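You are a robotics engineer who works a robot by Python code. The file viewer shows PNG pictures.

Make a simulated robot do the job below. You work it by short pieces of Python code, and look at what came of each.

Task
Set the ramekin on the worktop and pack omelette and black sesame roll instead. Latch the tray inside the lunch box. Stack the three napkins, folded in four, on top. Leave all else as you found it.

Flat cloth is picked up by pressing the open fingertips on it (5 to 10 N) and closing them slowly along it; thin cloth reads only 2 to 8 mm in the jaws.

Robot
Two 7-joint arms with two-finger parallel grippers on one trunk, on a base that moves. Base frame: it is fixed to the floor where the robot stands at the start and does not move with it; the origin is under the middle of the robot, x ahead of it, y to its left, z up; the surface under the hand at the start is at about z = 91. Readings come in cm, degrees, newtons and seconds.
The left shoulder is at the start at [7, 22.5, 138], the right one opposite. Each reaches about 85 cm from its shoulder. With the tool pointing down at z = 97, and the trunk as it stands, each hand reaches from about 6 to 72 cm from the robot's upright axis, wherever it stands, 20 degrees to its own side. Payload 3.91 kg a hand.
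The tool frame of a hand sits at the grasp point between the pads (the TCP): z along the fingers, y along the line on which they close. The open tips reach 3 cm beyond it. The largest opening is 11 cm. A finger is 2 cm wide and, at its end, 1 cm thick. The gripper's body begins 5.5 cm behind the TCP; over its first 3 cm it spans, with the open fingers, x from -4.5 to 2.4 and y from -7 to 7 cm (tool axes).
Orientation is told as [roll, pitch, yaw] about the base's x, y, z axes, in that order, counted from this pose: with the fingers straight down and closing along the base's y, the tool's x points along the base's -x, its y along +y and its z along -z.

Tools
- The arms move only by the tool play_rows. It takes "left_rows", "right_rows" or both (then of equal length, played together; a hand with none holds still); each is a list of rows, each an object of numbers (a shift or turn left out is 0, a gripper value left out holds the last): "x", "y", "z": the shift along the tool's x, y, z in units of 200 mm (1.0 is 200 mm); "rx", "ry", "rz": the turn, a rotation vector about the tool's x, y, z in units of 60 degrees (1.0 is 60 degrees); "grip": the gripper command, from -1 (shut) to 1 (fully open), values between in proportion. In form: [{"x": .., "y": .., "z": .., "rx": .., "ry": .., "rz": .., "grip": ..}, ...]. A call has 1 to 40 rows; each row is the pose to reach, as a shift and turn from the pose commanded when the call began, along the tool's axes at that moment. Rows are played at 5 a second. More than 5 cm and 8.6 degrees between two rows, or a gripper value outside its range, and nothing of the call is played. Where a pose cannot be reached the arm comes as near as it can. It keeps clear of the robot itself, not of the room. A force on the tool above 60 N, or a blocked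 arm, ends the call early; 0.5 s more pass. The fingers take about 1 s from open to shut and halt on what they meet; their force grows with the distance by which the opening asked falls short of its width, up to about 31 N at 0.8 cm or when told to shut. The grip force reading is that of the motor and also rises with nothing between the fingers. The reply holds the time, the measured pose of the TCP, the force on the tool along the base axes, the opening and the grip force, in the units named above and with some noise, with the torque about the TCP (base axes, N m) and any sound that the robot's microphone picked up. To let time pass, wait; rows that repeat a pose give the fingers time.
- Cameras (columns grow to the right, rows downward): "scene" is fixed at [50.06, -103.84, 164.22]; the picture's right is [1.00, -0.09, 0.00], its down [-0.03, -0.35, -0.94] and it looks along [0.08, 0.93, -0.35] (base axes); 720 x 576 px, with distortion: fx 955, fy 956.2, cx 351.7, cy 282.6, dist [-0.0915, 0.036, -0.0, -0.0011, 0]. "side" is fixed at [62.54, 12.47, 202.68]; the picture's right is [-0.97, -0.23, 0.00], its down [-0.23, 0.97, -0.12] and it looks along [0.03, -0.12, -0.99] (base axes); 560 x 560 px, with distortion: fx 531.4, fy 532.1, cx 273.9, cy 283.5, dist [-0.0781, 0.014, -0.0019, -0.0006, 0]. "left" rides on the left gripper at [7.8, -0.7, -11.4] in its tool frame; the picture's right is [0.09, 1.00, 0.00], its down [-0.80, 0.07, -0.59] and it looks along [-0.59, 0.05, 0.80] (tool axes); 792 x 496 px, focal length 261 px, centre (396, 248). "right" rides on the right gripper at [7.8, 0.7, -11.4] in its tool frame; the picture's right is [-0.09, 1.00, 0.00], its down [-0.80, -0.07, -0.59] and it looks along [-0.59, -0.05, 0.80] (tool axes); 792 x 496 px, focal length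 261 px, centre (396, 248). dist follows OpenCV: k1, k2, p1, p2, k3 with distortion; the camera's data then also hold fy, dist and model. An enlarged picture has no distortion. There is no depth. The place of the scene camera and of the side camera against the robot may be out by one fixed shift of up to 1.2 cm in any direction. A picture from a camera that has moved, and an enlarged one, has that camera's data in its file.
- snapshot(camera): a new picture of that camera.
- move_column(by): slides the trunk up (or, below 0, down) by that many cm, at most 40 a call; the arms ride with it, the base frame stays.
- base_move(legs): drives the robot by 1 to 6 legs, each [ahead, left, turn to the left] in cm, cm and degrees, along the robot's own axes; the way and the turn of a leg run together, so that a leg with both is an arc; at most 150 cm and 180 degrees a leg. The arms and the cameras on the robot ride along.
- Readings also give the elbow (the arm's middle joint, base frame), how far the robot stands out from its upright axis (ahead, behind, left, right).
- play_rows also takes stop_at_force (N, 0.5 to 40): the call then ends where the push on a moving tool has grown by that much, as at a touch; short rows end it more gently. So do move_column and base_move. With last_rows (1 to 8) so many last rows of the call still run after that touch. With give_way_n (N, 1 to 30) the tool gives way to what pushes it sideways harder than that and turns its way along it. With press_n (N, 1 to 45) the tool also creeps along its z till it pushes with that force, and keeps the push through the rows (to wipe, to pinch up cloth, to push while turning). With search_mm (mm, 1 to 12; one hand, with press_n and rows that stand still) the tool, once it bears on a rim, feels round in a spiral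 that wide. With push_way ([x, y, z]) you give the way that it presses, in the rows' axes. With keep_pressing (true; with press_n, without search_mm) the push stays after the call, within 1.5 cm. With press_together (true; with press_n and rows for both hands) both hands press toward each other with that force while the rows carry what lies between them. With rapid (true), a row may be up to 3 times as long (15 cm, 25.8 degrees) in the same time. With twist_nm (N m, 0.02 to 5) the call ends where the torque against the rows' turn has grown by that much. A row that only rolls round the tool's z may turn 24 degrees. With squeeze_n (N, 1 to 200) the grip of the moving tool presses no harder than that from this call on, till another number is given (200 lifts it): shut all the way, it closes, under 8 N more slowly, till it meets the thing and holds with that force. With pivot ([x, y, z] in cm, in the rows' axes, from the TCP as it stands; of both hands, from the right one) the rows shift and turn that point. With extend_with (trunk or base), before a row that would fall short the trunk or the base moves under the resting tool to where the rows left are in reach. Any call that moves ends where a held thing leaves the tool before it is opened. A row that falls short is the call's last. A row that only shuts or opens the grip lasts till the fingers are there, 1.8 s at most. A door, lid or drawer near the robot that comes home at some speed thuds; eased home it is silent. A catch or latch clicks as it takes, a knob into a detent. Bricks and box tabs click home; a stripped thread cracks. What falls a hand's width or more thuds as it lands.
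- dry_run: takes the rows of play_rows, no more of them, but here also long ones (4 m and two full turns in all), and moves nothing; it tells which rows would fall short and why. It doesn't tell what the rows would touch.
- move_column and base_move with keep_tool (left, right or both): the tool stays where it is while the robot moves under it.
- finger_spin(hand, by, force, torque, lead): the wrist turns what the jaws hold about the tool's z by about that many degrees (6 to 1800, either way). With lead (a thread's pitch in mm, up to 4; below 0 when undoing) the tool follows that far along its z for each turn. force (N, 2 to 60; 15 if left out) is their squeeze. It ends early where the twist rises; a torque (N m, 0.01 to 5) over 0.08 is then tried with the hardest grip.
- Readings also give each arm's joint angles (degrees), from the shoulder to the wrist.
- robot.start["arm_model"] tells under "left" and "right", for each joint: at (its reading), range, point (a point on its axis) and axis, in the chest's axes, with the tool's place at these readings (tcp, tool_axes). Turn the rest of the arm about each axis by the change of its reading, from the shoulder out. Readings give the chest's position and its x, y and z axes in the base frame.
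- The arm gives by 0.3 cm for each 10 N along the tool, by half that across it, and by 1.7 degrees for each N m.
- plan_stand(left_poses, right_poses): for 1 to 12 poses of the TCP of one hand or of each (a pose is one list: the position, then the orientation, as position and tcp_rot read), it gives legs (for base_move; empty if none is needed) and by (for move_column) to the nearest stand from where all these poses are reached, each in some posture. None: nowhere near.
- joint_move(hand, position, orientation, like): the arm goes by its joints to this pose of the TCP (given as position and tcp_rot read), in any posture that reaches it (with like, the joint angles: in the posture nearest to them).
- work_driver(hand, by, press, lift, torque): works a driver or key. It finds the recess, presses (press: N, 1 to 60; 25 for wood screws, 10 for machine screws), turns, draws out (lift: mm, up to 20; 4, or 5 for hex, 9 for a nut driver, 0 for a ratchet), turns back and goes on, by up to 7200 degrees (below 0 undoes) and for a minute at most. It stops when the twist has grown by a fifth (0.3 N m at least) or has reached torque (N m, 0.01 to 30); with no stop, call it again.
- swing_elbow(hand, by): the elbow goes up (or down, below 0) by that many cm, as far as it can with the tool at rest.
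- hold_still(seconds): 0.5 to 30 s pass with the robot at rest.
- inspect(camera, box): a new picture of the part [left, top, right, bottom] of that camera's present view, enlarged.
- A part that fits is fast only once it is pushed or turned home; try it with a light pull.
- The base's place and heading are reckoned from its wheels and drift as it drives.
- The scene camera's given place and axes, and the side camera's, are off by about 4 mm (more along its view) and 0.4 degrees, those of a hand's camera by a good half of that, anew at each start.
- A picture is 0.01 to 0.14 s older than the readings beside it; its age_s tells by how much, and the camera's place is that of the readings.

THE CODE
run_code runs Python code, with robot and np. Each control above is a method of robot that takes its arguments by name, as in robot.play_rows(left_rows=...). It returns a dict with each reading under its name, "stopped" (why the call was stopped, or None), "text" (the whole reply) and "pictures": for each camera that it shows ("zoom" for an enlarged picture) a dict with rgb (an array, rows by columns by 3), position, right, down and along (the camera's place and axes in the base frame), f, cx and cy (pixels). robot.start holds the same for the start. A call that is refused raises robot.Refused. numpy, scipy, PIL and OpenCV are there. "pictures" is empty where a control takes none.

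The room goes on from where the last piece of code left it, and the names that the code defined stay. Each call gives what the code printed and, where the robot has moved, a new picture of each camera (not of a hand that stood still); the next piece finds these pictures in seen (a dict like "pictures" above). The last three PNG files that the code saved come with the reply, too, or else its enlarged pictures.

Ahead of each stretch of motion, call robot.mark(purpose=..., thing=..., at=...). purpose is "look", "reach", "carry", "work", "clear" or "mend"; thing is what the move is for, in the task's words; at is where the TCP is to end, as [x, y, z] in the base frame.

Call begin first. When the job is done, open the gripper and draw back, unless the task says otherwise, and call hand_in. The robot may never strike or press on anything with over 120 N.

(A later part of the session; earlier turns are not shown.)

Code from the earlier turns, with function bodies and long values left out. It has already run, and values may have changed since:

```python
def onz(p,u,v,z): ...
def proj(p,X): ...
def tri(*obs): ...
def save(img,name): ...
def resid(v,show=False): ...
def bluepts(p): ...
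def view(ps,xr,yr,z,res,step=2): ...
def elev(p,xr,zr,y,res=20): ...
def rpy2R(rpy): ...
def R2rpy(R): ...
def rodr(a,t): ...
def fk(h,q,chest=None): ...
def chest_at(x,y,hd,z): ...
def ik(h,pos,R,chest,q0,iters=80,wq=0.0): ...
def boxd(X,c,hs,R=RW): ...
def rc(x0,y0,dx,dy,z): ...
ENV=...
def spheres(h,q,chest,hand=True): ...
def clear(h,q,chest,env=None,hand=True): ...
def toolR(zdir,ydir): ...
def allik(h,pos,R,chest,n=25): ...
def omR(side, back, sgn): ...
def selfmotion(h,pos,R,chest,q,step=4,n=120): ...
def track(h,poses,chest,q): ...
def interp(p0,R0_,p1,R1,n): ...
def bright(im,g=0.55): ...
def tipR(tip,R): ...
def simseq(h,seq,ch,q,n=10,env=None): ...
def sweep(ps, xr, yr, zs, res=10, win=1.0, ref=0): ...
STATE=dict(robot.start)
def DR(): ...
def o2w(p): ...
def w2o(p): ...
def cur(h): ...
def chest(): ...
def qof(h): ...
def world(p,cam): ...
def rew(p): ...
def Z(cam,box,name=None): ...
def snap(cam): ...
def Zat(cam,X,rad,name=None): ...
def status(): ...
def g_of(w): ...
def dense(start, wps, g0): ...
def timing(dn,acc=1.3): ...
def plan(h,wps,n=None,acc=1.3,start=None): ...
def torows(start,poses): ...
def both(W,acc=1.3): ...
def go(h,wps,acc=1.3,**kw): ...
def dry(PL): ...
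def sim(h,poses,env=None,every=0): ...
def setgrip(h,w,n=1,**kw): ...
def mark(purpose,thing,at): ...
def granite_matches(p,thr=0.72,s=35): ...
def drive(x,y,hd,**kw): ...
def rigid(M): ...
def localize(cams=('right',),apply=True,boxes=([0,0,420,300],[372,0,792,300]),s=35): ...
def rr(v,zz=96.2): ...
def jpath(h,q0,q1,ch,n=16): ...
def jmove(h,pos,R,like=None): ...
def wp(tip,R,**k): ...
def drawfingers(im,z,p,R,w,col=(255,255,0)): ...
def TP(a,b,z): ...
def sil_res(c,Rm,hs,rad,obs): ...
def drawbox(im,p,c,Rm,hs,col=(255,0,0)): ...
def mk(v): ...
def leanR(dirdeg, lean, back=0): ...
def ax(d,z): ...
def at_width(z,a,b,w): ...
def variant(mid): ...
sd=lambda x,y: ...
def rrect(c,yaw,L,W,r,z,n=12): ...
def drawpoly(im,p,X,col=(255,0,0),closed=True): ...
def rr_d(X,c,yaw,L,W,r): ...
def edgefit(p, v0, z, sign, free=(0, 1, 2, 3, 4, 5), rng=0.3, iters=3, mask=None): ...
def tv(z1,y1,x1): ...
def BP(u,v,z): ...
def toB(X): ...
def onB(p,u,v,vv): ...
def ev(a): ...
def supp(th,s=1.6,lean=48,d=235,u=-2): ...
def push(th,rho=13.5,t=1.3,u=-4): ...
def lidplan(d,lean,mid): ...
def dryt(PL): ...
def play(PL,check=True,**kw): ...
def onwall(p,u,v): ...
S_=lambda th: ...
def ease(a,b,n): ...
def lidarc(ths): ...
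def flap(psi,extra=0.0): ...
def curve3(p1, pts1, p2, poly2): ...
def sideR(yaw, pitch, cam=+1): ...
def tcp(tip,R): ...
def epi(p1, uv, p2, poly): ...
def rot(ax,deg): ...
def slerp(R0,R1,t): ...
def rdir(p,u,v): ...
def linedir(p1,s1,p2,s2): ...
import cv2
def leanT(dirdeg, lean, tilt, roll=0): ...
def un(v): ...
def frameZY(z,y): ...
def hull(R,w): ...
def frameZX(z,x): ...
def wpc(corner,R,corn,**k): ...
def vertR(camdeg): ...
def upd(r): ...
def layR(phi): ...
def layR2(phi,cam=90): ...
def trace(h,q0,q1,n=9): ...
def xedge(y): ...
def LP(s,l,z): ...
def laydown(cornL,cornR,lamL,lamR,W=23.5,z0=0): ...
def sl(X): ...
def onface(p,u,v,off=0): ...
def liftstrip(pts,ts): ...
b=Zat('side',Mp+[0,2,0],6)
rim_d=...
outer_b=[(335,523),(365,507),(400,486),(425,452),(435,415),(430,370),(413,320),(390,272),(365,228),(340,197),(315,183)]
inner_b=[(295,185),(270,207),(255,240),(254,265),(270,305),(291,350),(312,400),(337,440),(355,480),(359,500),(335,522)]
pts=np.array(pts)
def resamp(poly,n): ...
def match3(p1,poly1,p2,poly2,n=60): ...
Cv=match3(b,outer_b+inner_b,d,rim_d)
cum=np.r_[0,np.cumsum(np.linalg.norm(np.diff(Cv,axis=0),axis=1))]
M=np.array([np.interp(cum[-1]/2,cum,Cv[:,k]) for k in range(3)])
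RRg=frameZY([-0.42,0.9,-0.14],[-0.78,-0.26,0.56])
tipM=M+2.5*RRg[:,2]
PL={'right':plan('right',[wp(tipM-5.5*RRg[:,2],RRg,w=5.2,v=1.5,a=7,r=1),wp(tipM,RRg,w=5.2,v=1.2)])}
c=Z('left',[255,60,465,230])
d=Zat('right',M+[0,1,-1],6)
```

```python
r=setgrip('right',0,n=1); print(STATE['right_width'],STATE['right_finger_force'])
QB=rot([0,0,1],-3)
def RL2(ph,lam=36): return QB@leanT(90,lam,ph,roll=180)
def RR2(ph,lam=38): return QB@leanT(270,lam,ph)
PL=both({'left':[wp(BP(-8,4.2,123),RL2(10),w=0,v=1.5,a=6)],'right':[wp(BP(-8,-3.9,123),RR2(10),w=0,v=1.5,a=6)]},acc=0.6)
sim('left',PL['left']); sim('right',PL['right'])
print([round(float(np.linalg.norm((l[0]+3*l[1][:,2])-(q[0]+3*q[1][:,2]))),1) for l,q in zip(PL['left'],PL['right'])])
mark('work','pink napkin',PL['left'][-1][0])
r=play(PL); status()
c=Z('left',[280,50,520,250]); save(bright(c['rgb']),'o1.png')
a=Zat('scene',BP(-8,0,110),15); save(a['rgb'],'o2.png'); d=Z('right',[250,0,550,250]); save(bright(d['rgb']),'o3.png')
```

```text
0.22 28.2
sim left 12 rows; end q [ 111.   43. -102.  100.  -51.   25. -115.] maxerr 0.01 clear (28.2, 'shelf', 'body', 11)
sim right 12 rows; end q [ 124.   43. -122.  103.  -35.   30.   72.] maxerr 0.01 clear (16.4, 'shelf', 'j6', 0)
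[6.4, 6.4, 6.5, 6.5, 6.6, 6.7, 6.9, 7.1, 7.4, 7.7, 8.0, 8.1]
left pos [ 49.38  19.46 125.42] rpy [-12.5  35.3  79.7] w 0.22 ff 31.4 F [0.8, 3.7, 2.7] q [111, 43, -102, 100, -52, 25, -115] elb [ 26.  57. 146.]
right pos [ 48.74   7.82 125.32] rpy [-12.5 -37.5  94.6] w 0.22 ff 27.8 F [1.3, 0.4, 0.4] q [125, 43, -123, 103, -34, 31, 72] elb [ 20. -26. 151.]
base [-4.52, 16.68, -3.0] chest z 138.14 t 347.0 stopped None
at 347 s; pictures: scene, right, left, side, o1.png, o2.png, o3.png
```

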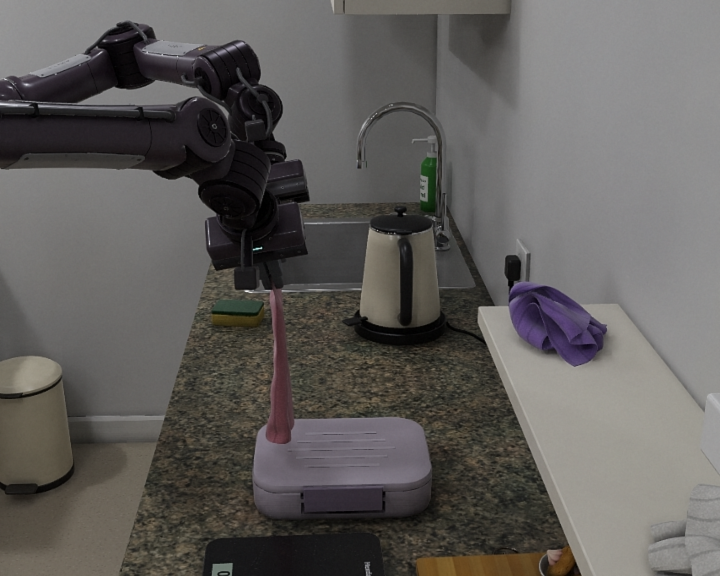

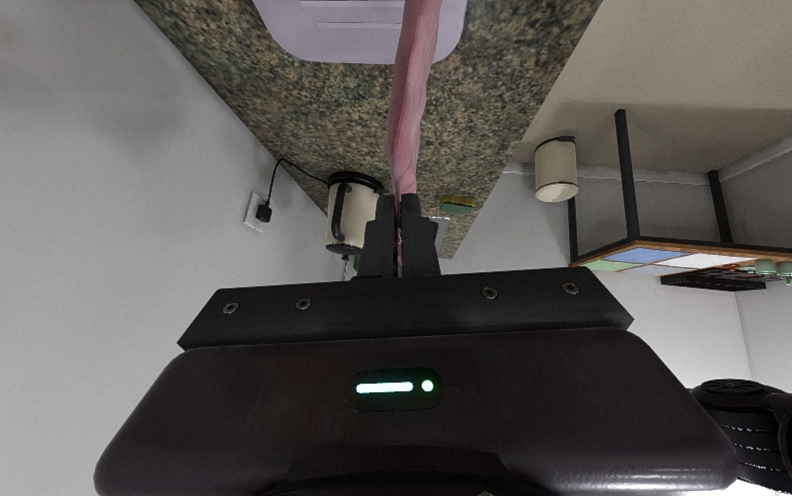

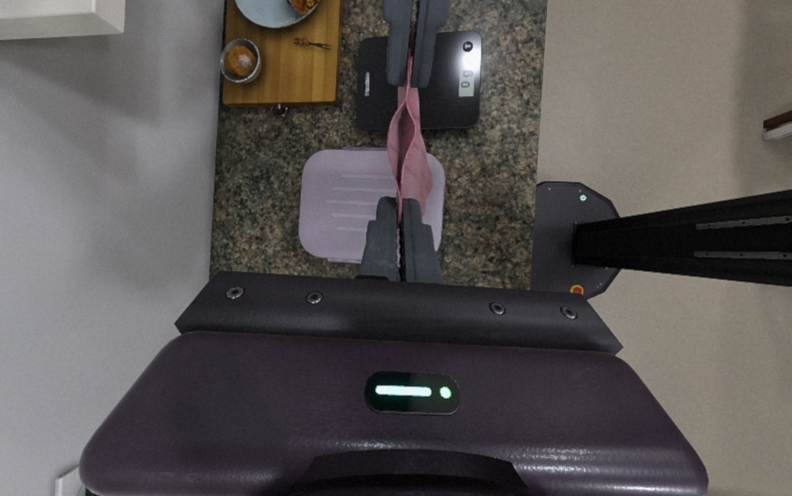

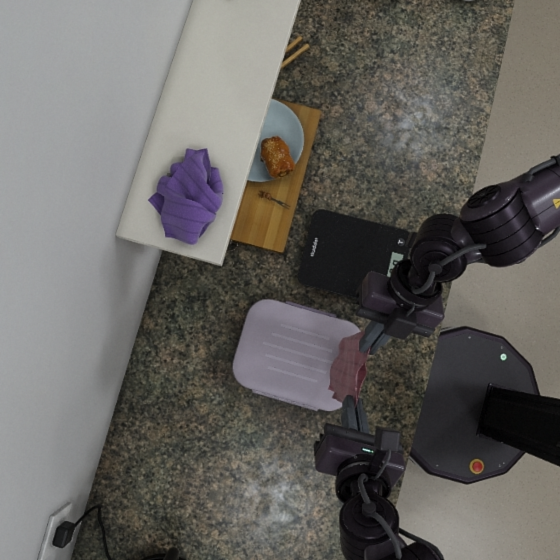

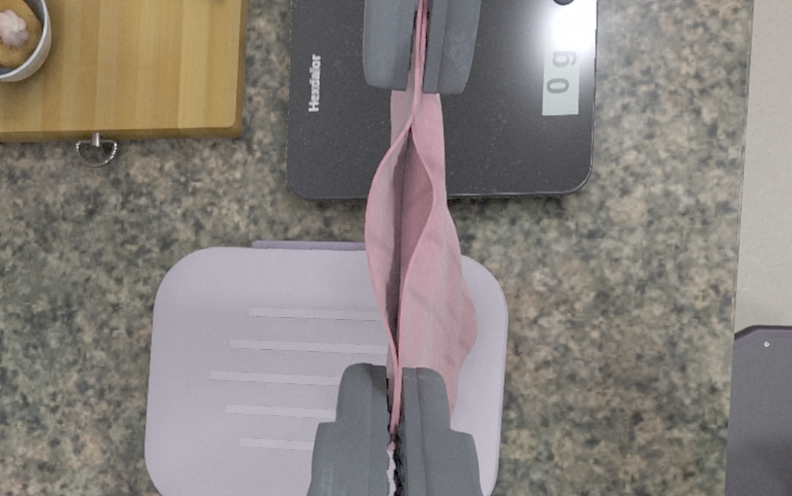

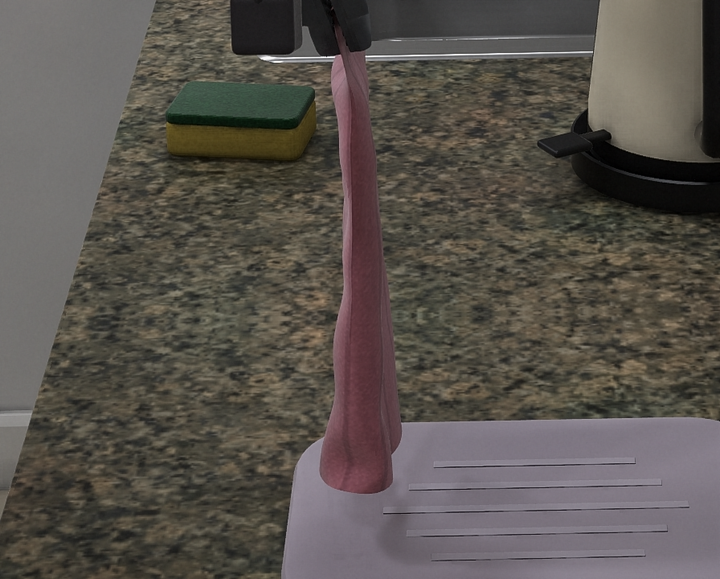

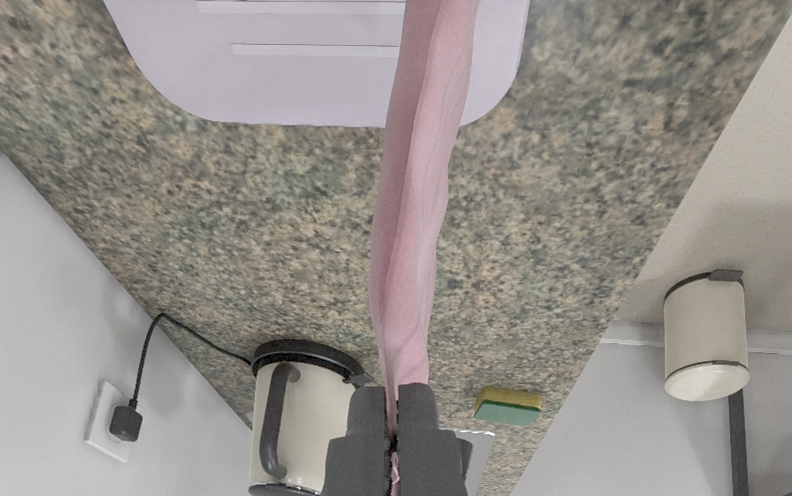

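```python
o=np.array(a['position']); dd=rdir(a,355,492); print('bottom',o+dd*(7.6-o[1])/dd[1])
def lidlay(zs,u0=-8.0,vL=4.4,vR=-4.1):
    path=[(u0-0.2,23.6,1.6,1),(u0+3.2,19.9,1.4,2),(u0+8.7,15.3,1.5,2),(u0+14.3,11.7,1.5,0)]
    ph=[10,14,20,28]
    WL=[wp(BP(u,vL,zs+h),RL2(p_),w=0,v=v,r=r_) for (u,h,v,r_),p_ in zip(path,ph)]
    WR=[wp(BP(u,vR,zs+h),RR2(p_),w=0,v=v,r=r_) for (u,h,v,r_),p_ in zip(path,ph)]
    return both({'left':WL,'right':WR},acc=0.6)
PL=lidlay(96.9); sim('left',PL['left']); sim('right',PL['right'])
mark('work','pink napkin',PL['left'][-1][0])
r=play(PL); status()
a=Zat('scene',BP(0,0,101),12); save(a['rgb'],'o1.png'); b=Zat('side',BP(0,0,98),12); save(b['rgb'],'o2.png')
```

```text
bottom [ 48.78   7.6  101.22]
sim left 16 rows; end q [  92.   31. -111.   74.  -27.   14. -137.] maxerr 0.02 clear (14.2, 'box', 'body', 15)
sim right 16 rows; end q [ 101.   29. -128.   76.  -12.   19.   54.] maxerr 0.02 clear (6.5, 'shelf', 'body', 15)
left pos [ 63.01  18.86 110.7 ] rpy [-32.9  31.3  68.3] w 0.22 ff 30.8 F [0.2, 0.5, 3.9] q [93, 30, -111, 74, -27, 15, -136] elb [ 31.  51. 139.]
right pos [ 62.45   6.8  110.73] rpy [-34.  -33.1 107.1] w 0.22 ff 27.9 F [1.2, 2.5, 0.2] q [100, 30, -126, 76, -13, 19, 53] elb [ 27. -21. 142.]
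base [-4.52, 16.68, -3.0] chest z 137.99 t 351.5 stopped None
at 351 s; pictures: scene, right, left, side, o1.png, o2.png
```

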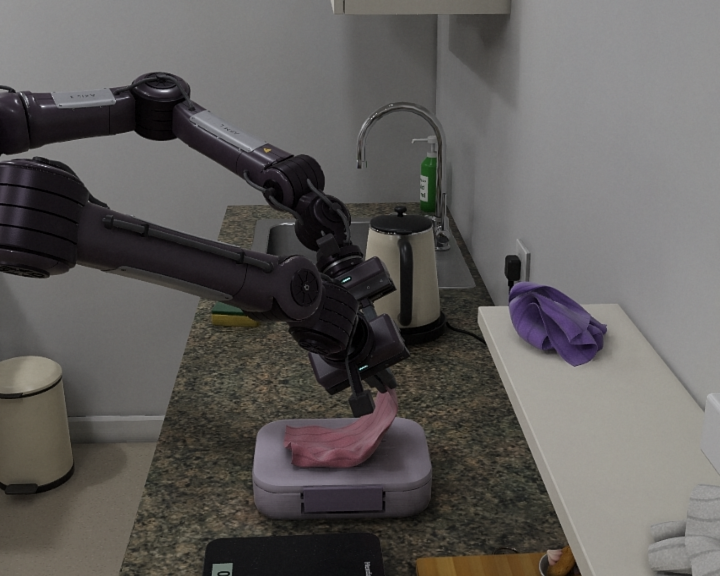

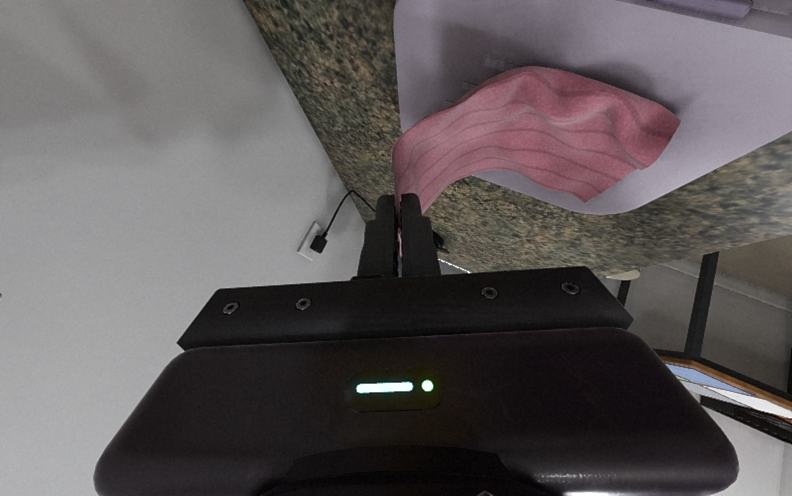

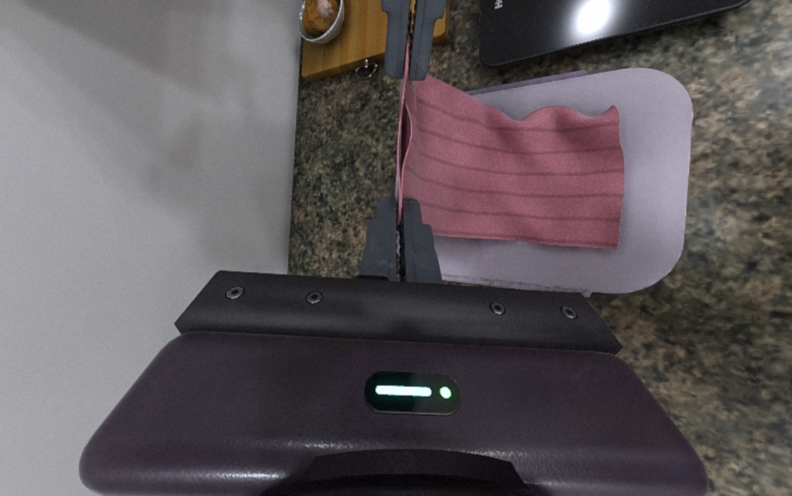

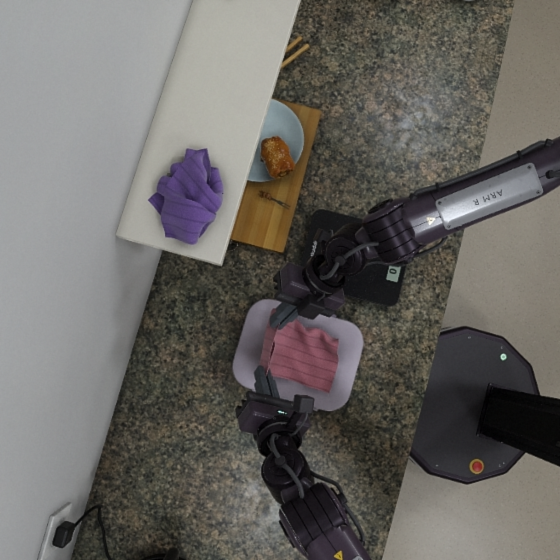

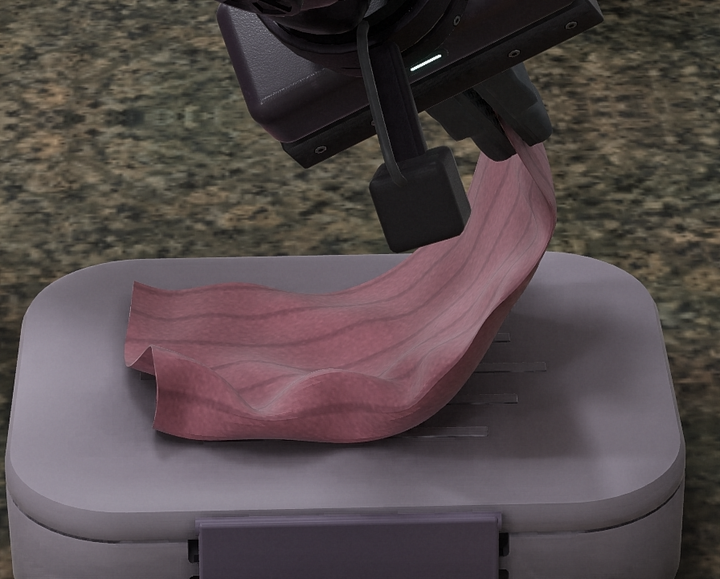

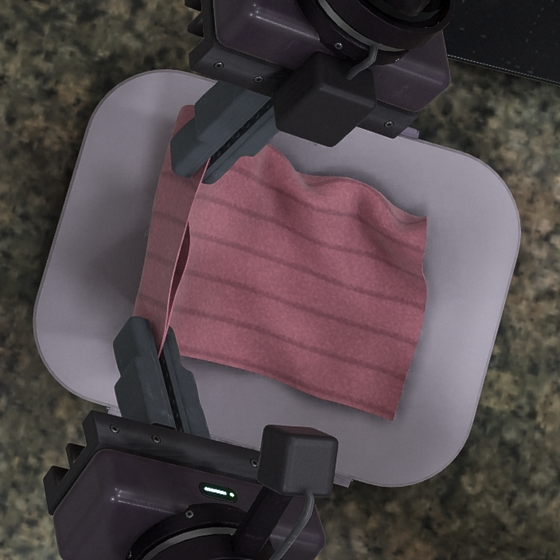

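```python
c=snap('left'); d=snap('right')
Fo=onz(b,393,419,97.2); Ft=tri((b,427,217),(a,153,346))[0]; Fb=onz(a,155,430,97.1)
print(toB(Fo),toB(onz(c,618,250,97.2)),toB(Ft),toB(Fb))
print(hull(RL2(50,30),1.4),hull(RR2(48,26),1.4))
```

```text
[-7.87  5.6  97.2 ] [-7.74  5.58 97.2 ] [ -6.5   -5.03 100.82] [-6.71 -4.5  97.1 ]
{'tip': array([-0.7,  0.9, -1.6]), 'fing': array([-2.9,  2.5, -0.3]), 'body': array([-8. ,  8.6, -2.1]), 'cam': array([-13.4,   1.6,   8.2])} {'tip': array([-0.9, -0.9, -1.6]), 'fing': array([-3.3, -2. , -0.1]), 'body': array([-9.9, -5.4, -0.8]), 'cam': array([ -8.4, -15.1,   3.6])}
at 351 s; pictures: none, as the robot has not moved
```

```python
RLf=RL2(50,30); RRf=RR2(48,28)
tLf=BP(-6.5,4.05,99.0); tRf=BP(-5.3,-4.4,99.4)
WL=[wp(BP(1.5,4.3,106.8),RL2(35,34),w=0,v=1.5,r=3),wp(BP(-4.2,4.1,103.0),RL2(45,31),w=0,v=1.3,r=2),wp(tLf,RLf,w=0,v=0.9)]
WR=[wp(BP(2.0,-4.2,106.9),RR2(35,35),w=0,v=1.5,r=3),wp(BP(-3.5,-4.35,103.4),RR2(44,30),w=0,v=1.3,r=2),wp(tRf,RRf,w=0,v=0.9)]
PL=both({'left':WL,'right':WR},acc=0.6); sim('left',PL['left']); sim('right',PL['right'])
mark('work','pink napkin',tcp(tLf,RLf))
r=play(PL); status()
a=Zat('scene',BP(-1,0,99),12); save(a['rgb'],'o1.png'); b=Zat('side',BP(-1,0,98),12); save(b['rgb'],'o2.png')
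```

```text
sim left 16 rows; end q [  79.   42. -123.  105.    9.  -28. -161.] maxerr 0.02 clear (3.6, 'box', 'body', 15)
sim right 16 rows; end q [  92.   38. -137.  105.    9.  -28.   32.] maxerr 0.01 clear (3.6, 'box', 'body', 15)
left pos [ 49.26  19.01 100.64] rpy [-54.4  18.8  62.9] w 0.22 ff 30.7 F [2.3, -1.6, 2.4] q [78, 42, -123, 104, 10, -27, -162] elb [ 27.  57. 132.]
right pos [ 49.73   7.67 101.05] rpy [-51.4 -18.3 108.8] w 0.22 ff 28.2 F [-0.2, 3.3, 0.4] q [80, 44, -122, 105, 4, -27, 22] elb [ 23. -27. 133.]
base [-4.52, 16.68, -3.0] chest z 138.1 t 355.1 stopped None
at 355 s; pictures: scene, right, left, side, o1.png, o2.png
```

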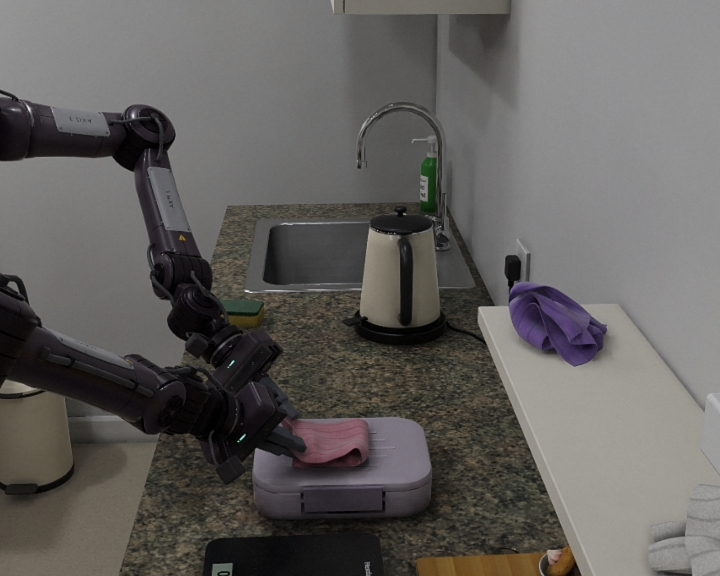

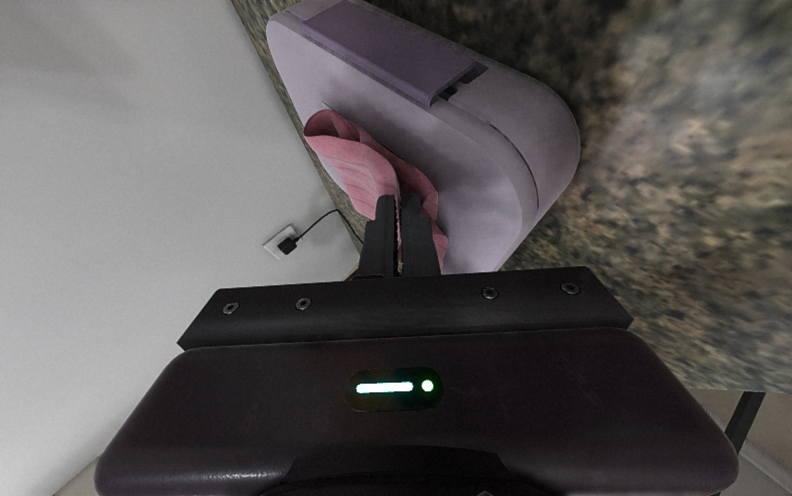

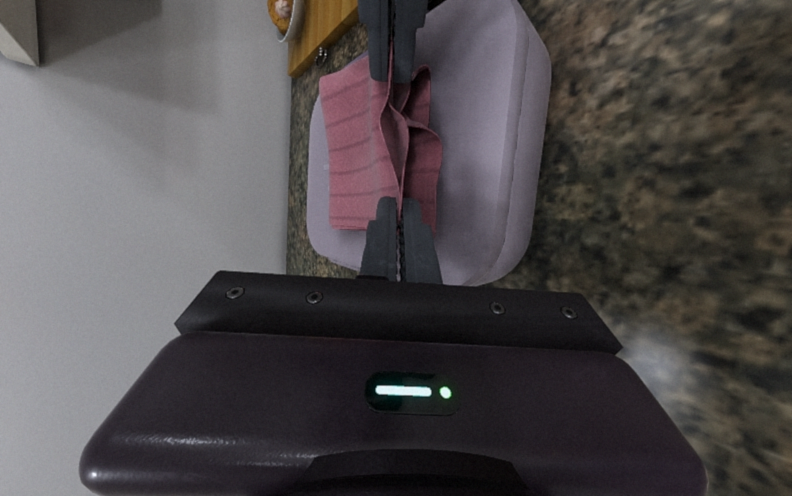

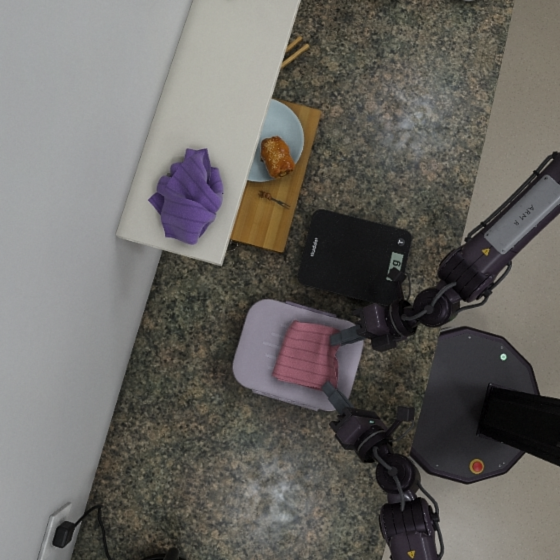

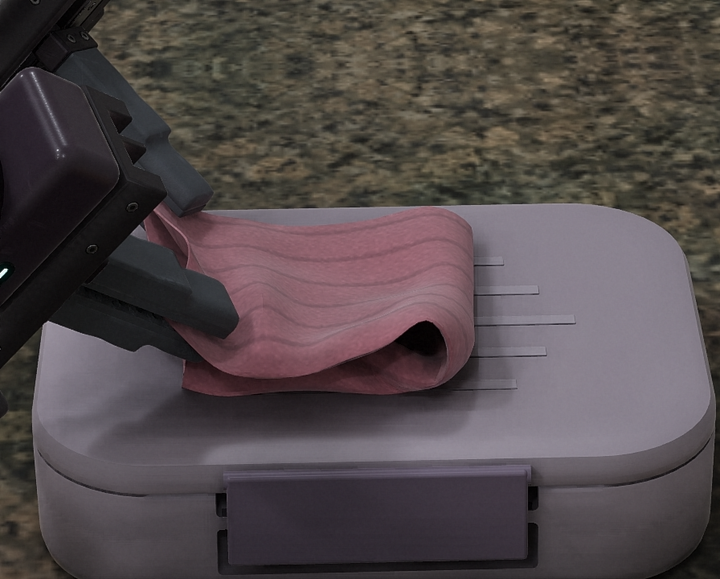

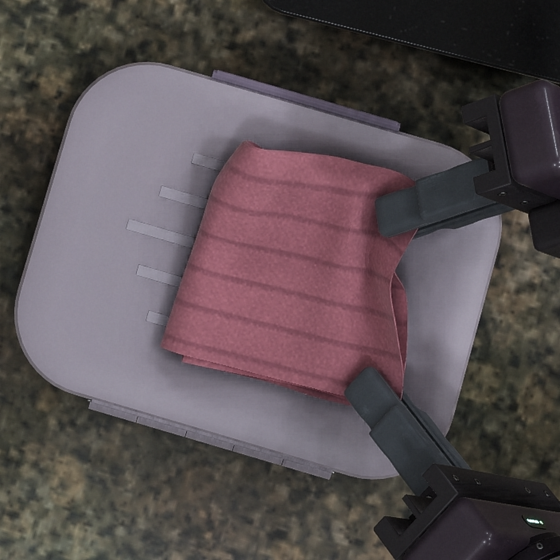

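```python
mark('clear','pink napkin',tcp(tLf-9*RLf[:,2]+[0,0,3],RLf))
PL={'left':[(tcp(tLf+[0,0,0.15],RLf),RLf,g_of(1.4))]*3,'right':[(tcp(tRf+[0,0,0.15],RRf),RRf,g_of(1.4))]*3}
r=play(PL)
WL=[wp(tLf-4*RLf[:,2]+[0,0,0.1],RLf,w=1.4,v=1.1,r=1.5),wp(tLf-9*RLf[:,2]+[0,2,4],RL2(40,32),w=1.4,v=2)]
WR=[wp(tRf-4*RRf[:,2]+[0,0,0.1],RRf,w=1.4,v=1.1,r=1.5),wp(tRf-7*RRf[:,2]+[0,0,6],RR2(42,25),w=1.4,v=2)]
PL=both({'left':WL,'right':WR}); sim('left',PL['left']); sim('right',PL['right'])
r=play(PL); status()
a=Zat('scene',BP(-1,0,99),10); b=Zat('side',BP(-1,0,98),10); save(np.hstack([cv2.resize(a['rgb'],(696,560)),b['rgb']]),'o1.png')
pa=Zat('scene',[82,-8,125],7.5); pb=Zat('side',[82,-8,125],8); save(bright(pa['rgb']),'o2.png'); save(bright(pb['rgb']),'o3.png')
```

```text
sim left 9 rows; end q [  96.   66. -121.  126.  -16.  -18. -150.] maxerr 0.02 clear (4.5, 'box', 'body', 0)
sim right 9 rows; end q [  97.   58. -116.  124.  -24.  -27.   40.] maxerr 0.02 clear (4.4, 'box', 'body', 0)
left pos [ 43.83  26.   109.97] rpy [-45.1  23.8  65.2] w 1.41 ff 0.1 F [0.7, 2.3, 0.4] q [96, 66, -122, 126, -15, -18, -150] elb [ 19.  65. 138.]
right pos [ 45.31   4.89 111.59] rpy [-44.7 -18.  104.1] w 1.43 ff 0.0 F [-0.1, 1.1, -0.3] q [97, 57, -116, 124, -25, -28, 40] elb [ 18. -31. 139.]
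base [-4.52, 16.68, -3.0] chest z 137.97 t 358.3 stopped None
at 358 s; pictures: scene, right, left, side, o1.png, o2.png, o3.png
```

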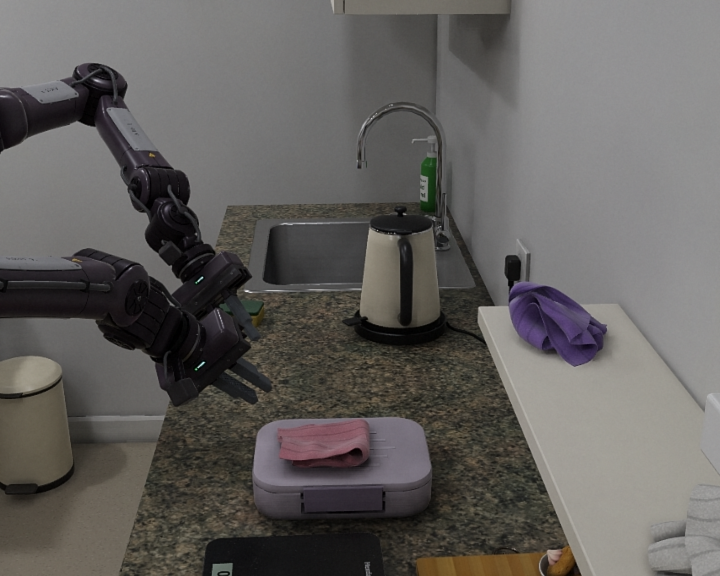

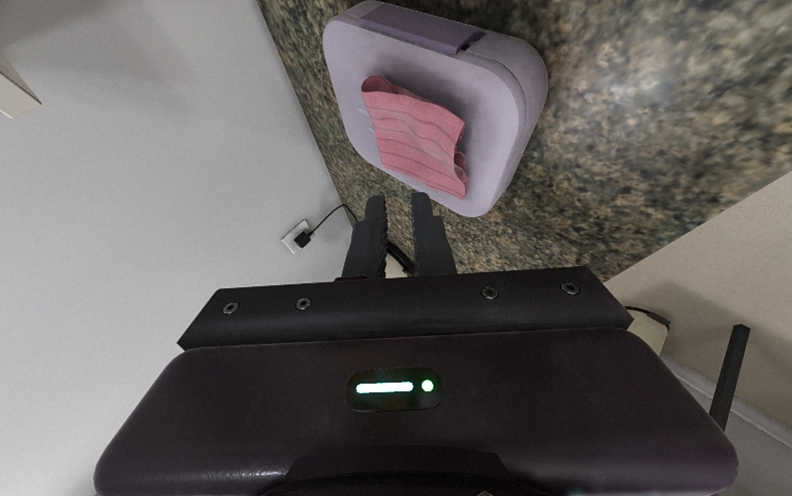

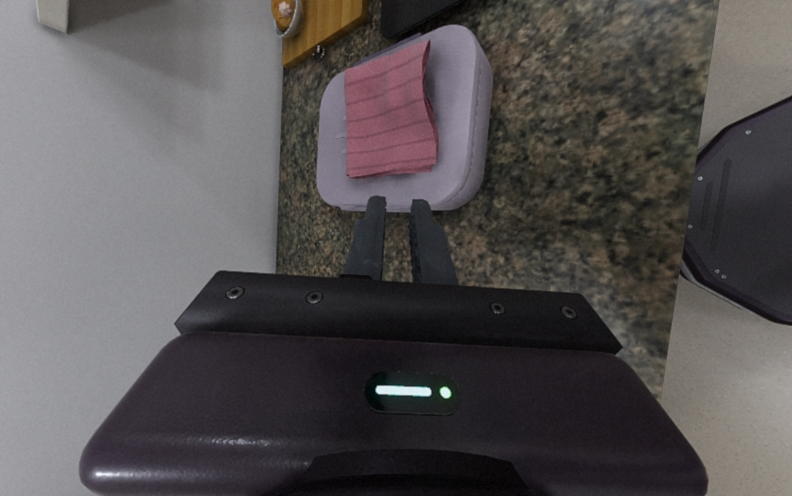

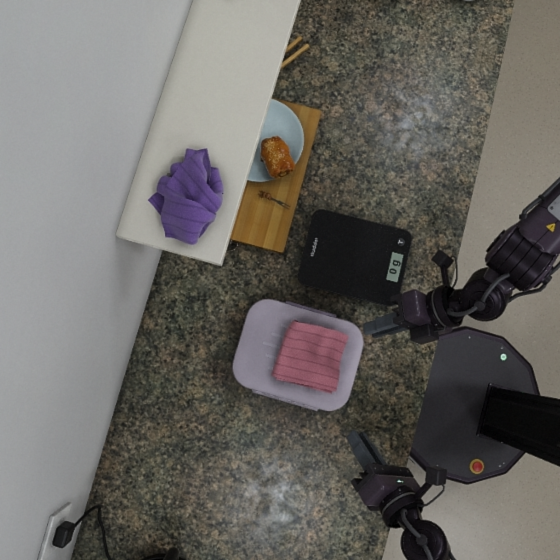

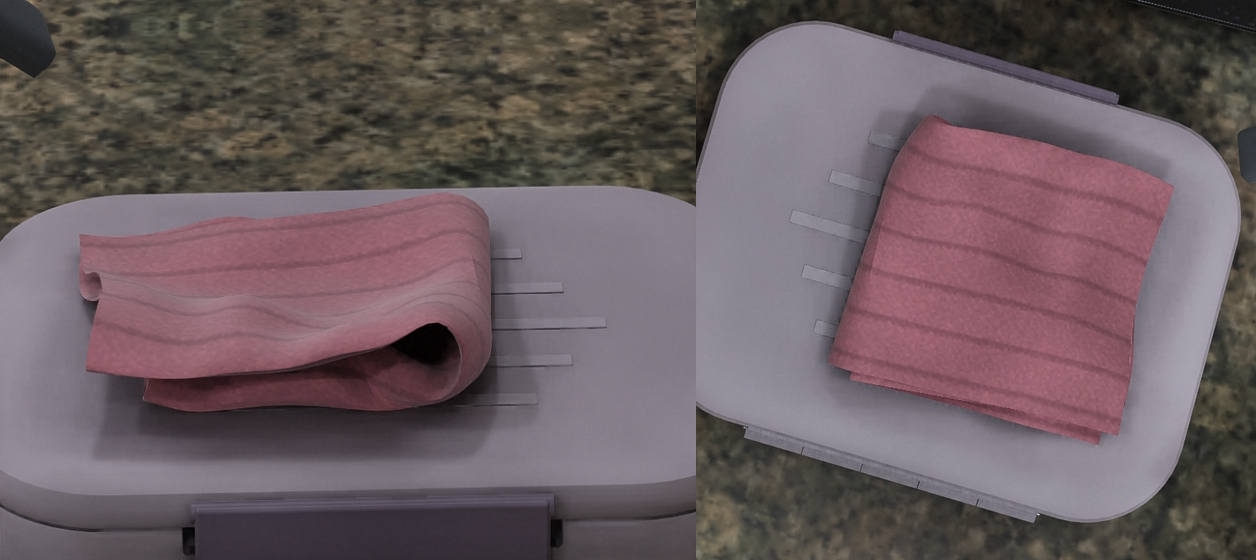

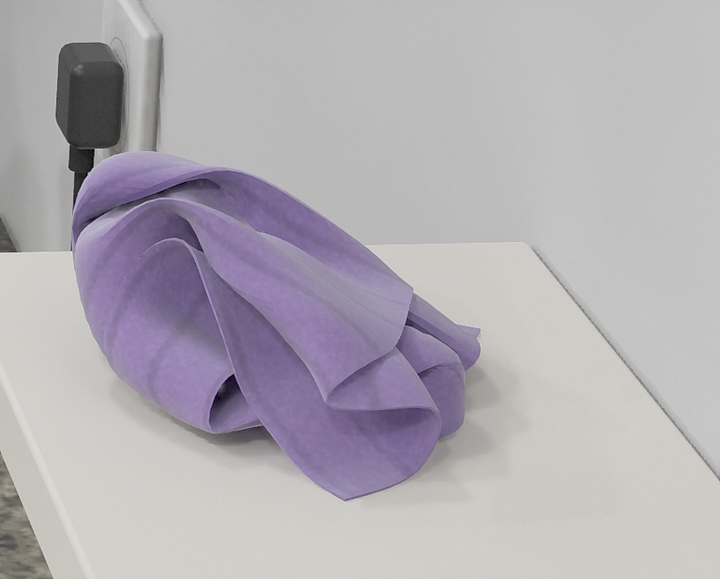

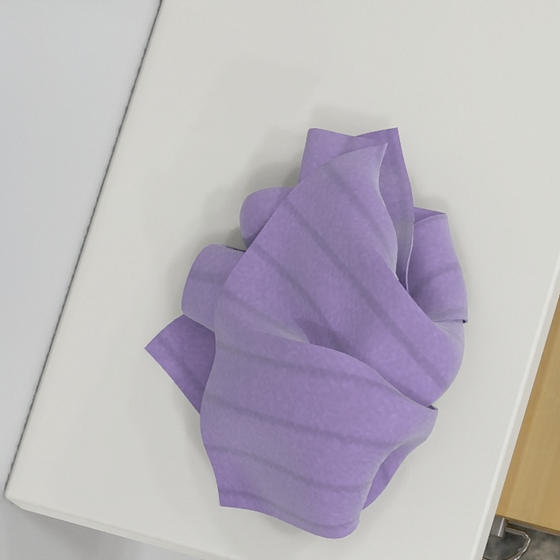

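```python
import inspect as _ins
status()
```

```text
left pos [ 43.83  26.   109.97] rpy [-45.1  23.8  65.2] w 1.41 ff 0.1 F [0.7, 2.3, 0.4] q [96, 66, -122, 126, -15, -18, -150] elb [ 19.  65. 138.]
right pos [ 45.31   4.89 111.59] rpy [-44.7 -18.  104.1] w 1.43 ff 0.0 F [-0.1, 1.1, -0.3] q [97, 57, -116, 124, -25, -28, 40] elb [ 18. -31. 139.]
base [-4.52, 16.68, -3.0] chest z 137.97 t 358.3 stopped None
at 358 s; pictures: none, as the robot has not moved
```

```python
save(snap('scene')['rgb'],'o1.png'); save(snap('side')['rgb'],'o2.png'); save(snap('right')['rgb'],'o3.png')
```

```text
at 358 s; pictures: o1.png, o2.png, o3.png
```

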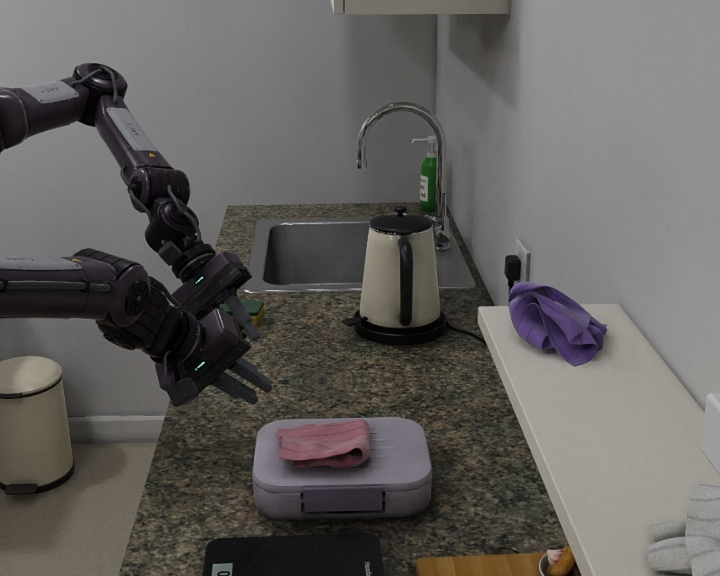

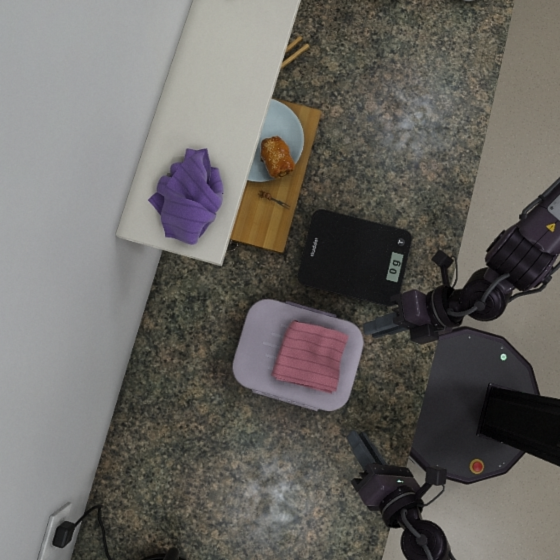

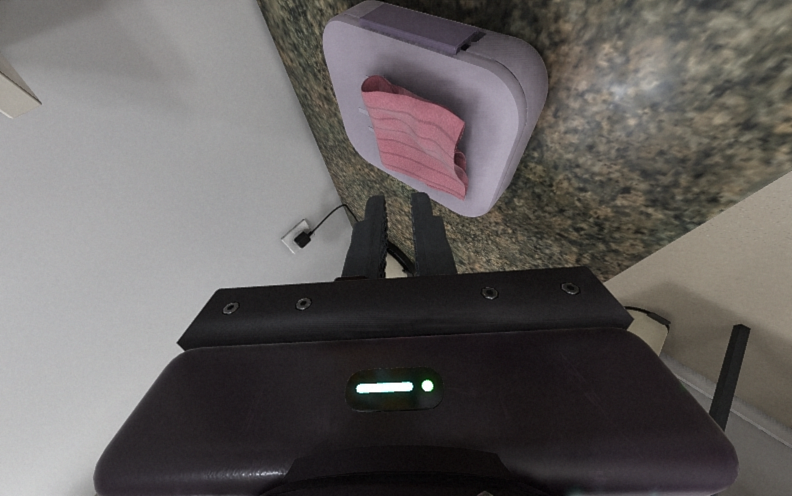

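```python
pa=Z('scene',[495,265,615,375]); pb=Z('side',[135,140,245,250])
save(bright(pa['rgb'],0.7),'o1.png'); save(bright(pb['rgb'],0.7),'o2.png'); print(pa['rgb'].shape,pb['rgb'].shape)
```

```text
(579, 720, 3) (560, 560, 3)
at 358 s; pictures: o1.png, o2.png
```

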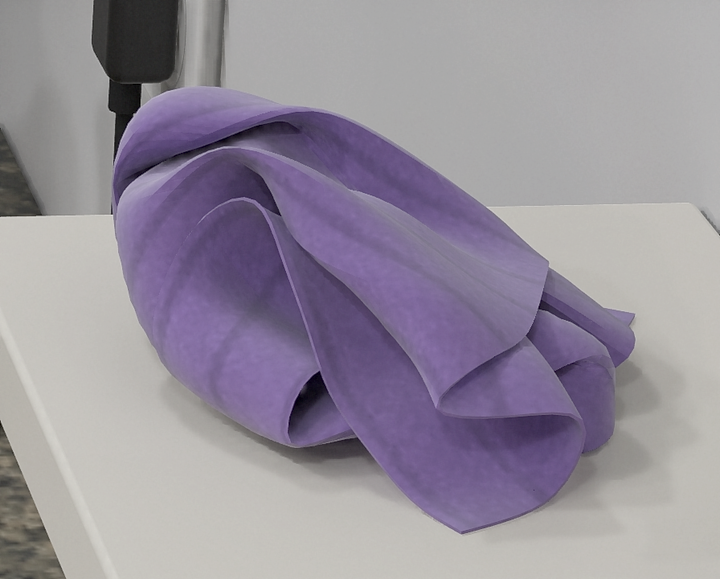

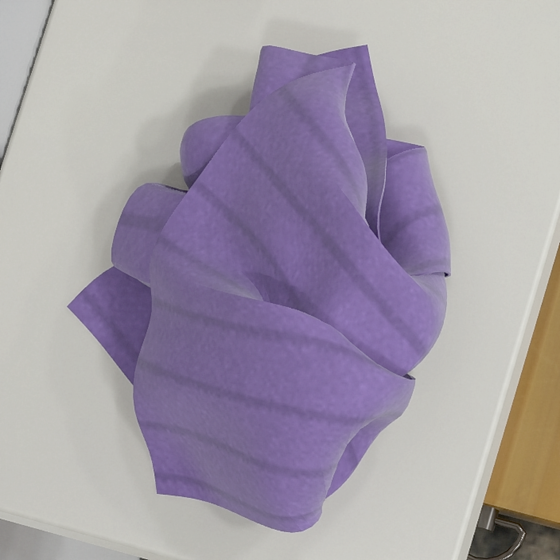

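```python
print('top corner',tri((pa,549,261),(pb,158,493)))
print('C1',tri((pa,462,533),(pb,367,45)))
print('edgefold',tri((pa,438,405),(pb,355,63)))
print('C2',tri((pa,635,313),(pb,67,307)))
# where along the side picture could scene (549,261) be
for z in (122,124,126,128): 
    X=onz(pa,549,261,z); print(z,X.round(1),proj(pb,X).round())
for z in (122,124,126,128): 
    X=onz(pb,158,493,z); print(z,X.round(1),proj(pa,X).round())
print(ENV)
```

```text
top corner (array([ 85.07,  -0.59, 121.17]), array([1.78, 1.78]))
C1 (array([ 80.25, -15.48, 122.01]), array([0.02, 0.02]))
edgefold (array([ 80.  , -14.08, 124.19]), array([0.01, 0.01]))
C2 (array([ 87.32,  -5.06, 122.07]), array([0.01, 0.01]))
122 [ 86.4  -1.8 122. ] [[ 68. 413.]]
124 [ 84.7  -6.5 124. ] [[146. 264.]]
126 [ 83.1 -11.2 126. ] [[225. 109.]]
128 [ 81.4 -15.9 128. ] [[308. -51.]]
122 [ 83.1   0.  122. ] [[380. 236.]]
124 [ 82.6   0.3 124. ] [[361. 150.]]
126 [ 82.1   0.6 126. ] [[342.  64.]]
128 [ 81.6   0.9 128. ] [[322. -23.]]
{'shelf': (array([ 81.9 , -35.05, 120.85]), (10, 37, 1.15)), 'wall': (array([100.79,   1.12, 150.  ]), (10, 300, 150)), 'top': (array([59.98, -1.16, 45.5 ]), (31, 300, 45.5)), 'micro': (array([  67. , -102. ,  105.5]), (19, 24, 14.5)), 'ram': (array([ 37.5, -79. ,  93.5]), (4.5, 4.5, 2.8)), 'box': (array([57.5, 13. , 94. ]), (12.3, 9.3, 3)), 'food': (array([ 76, -25,  94]), (12, 16, 3)), 'upper': (array([  76. , -116. ,  149.7]), (12.5, 40, 1.2)), 'scale': (array([50.5, -9.5, 92. ]), (11, 9, 1.2))}
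at 358 s; pictures: none, as the robot has not moved
```

```python
pl=snap('left'); save(pl['rgb'],'o1.png'); print(pl['position'],proj(pl,[[83,0,122]]))
pb2=Z('side',[150,205,210,260]); save(bright(pb2['rgb'],0.9),'o2.png')
E1=match3(pa,[(462,533),(400,490),(345,420),(322,370),(295,285),(275,222)],pb,[(367,45),(375,80),(386,130),(386,170),(381,215),(381,238)]); print(E1[::8].round(2))
print(STATE['stands out'] if 'stands out' in STATE else [k for k in STATE])
```

```text
[ 35.52  25.89 120.95] [[ 34.36 -27.91]]
[[ 80.23 -15.43 122.  ]
 [ 79.86 -14.67 122.1 ]
 [ 79.44 -13.84 122.26]
 [ 78.99 -12.97 122.75]
 [ 78.63 -12.05 123.28]
 [ 78.36 -11.3  124.  ]
 [ 78.13 -10.76 124.87]
 [ 77.91 -10.16 125.7 ]
 [ 77.77  -9.33 126.28]
 [ 77.81  -8.65 126.  ]]
[54.0, 26.0, 57.0, 54.0]
at 358 s; pictures: o1.png, o2.png
```

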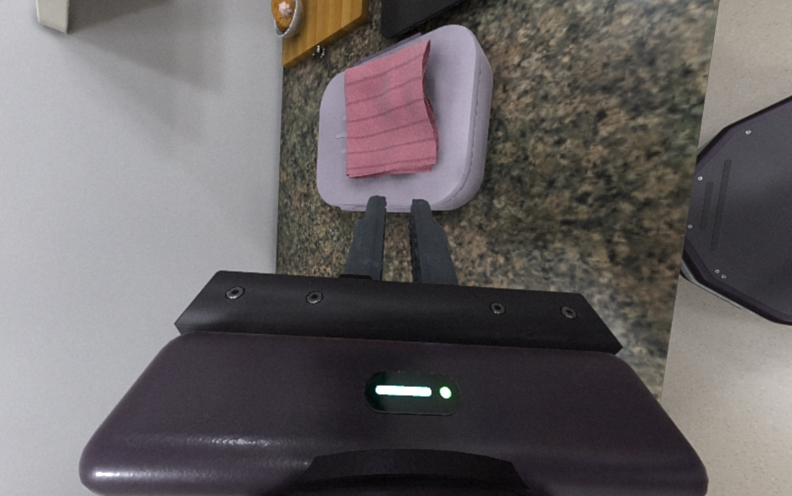

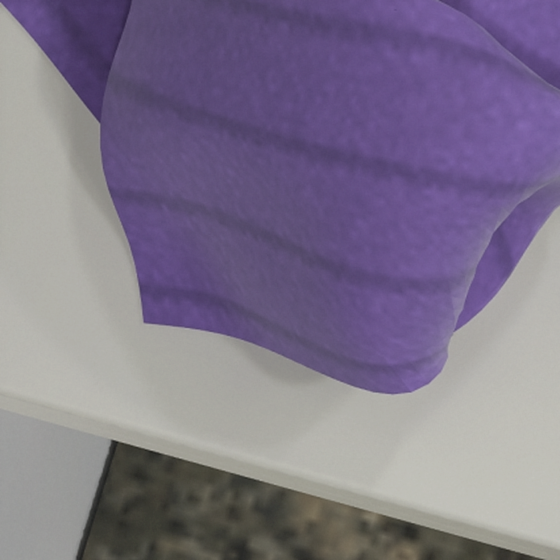

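```python
Rg=match3(pa,[(438,405),(415,365),(370,310),(320,255),(288,222)],pb,[(355,63),(346,105),(358,150),(366,185),(365,218)]); print(Rg[::10].round(2))
Eb=match3(pa,[(438,405),(470,372),(527,338),(540,300),(549,261)],pb,[(355,63),(300,78),(250,110),(215,155),(190,188)]); print(Eb[::10].round(2))
R1=sideR(5,22,-1)
tip=np.array([81.3,-13.3,124.75])
print(hull(R1,2.4))
W=[wp([58,-6,124],slerp(cur('right')[1],R1,0.7),w=2.2,v=3.5,r=6),wp(tip-R1[:,2]*8,R1,w=2.4,v=3,r=3),wp(tip-R1[:,2]*3.5,R1,w=2.4,v=1.5)]
PL={'right':plan('right',W)}
full={'right':plan('right',W+[wp(tip,R1,v=1)])}
sim('right',full['right']); print(dryt(full))
im=bright(pa['rgb'],0.7).copy(); drawfingers(im,pa,tcp(tip,R1),R1,2.4); save(im,'o1.png')
im=bright(pb['rgb'],0.7).copy(); drawfingers(im,pb,tcp(tip,R1),R1,2.4); save(im,'o2.png')
```

```text
[[ 80.   -14.04 124.19]
 [ 79.93 -13.17 124.39]
 [ 79.72 -12.32 124.69]
 [ 79.35 -11.68 125.12]
 [ 78.96 -10.99 125.51]
 [ 78.57 -10.26 125.89]
 [ 78.26  -9.41 126.15]]
[[ 80.02 -14.07 124.21]
 [ 80.57 -13.65 124.49]
 [ 81.23 -13.18 124.69]
 [ 81.98 -12.48 124.68]
 [ 82.67 -11.6  124.79]
 [ 83.13 -10.58 124.76]
 [ 83.57  -9.55 124.73]]
{'tip': array([-0.7, -1.1, -2. ]), 'fing': array([-3.9,  0.7, -1.4]), 'body': array([-10.3,  -3.3,  -3.3]), 'cam': array([-13.2,  -8.2,   3. ])}
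sim right 20 rows; end q [  98.   34. -112.   56.  -14.   -7.   19.] maxerr 0.01 clear (1.3, 'shelf', 'body', 19)
every row is in reach
at 358 s; pictures: scene, side, o1.png, o2.png
```

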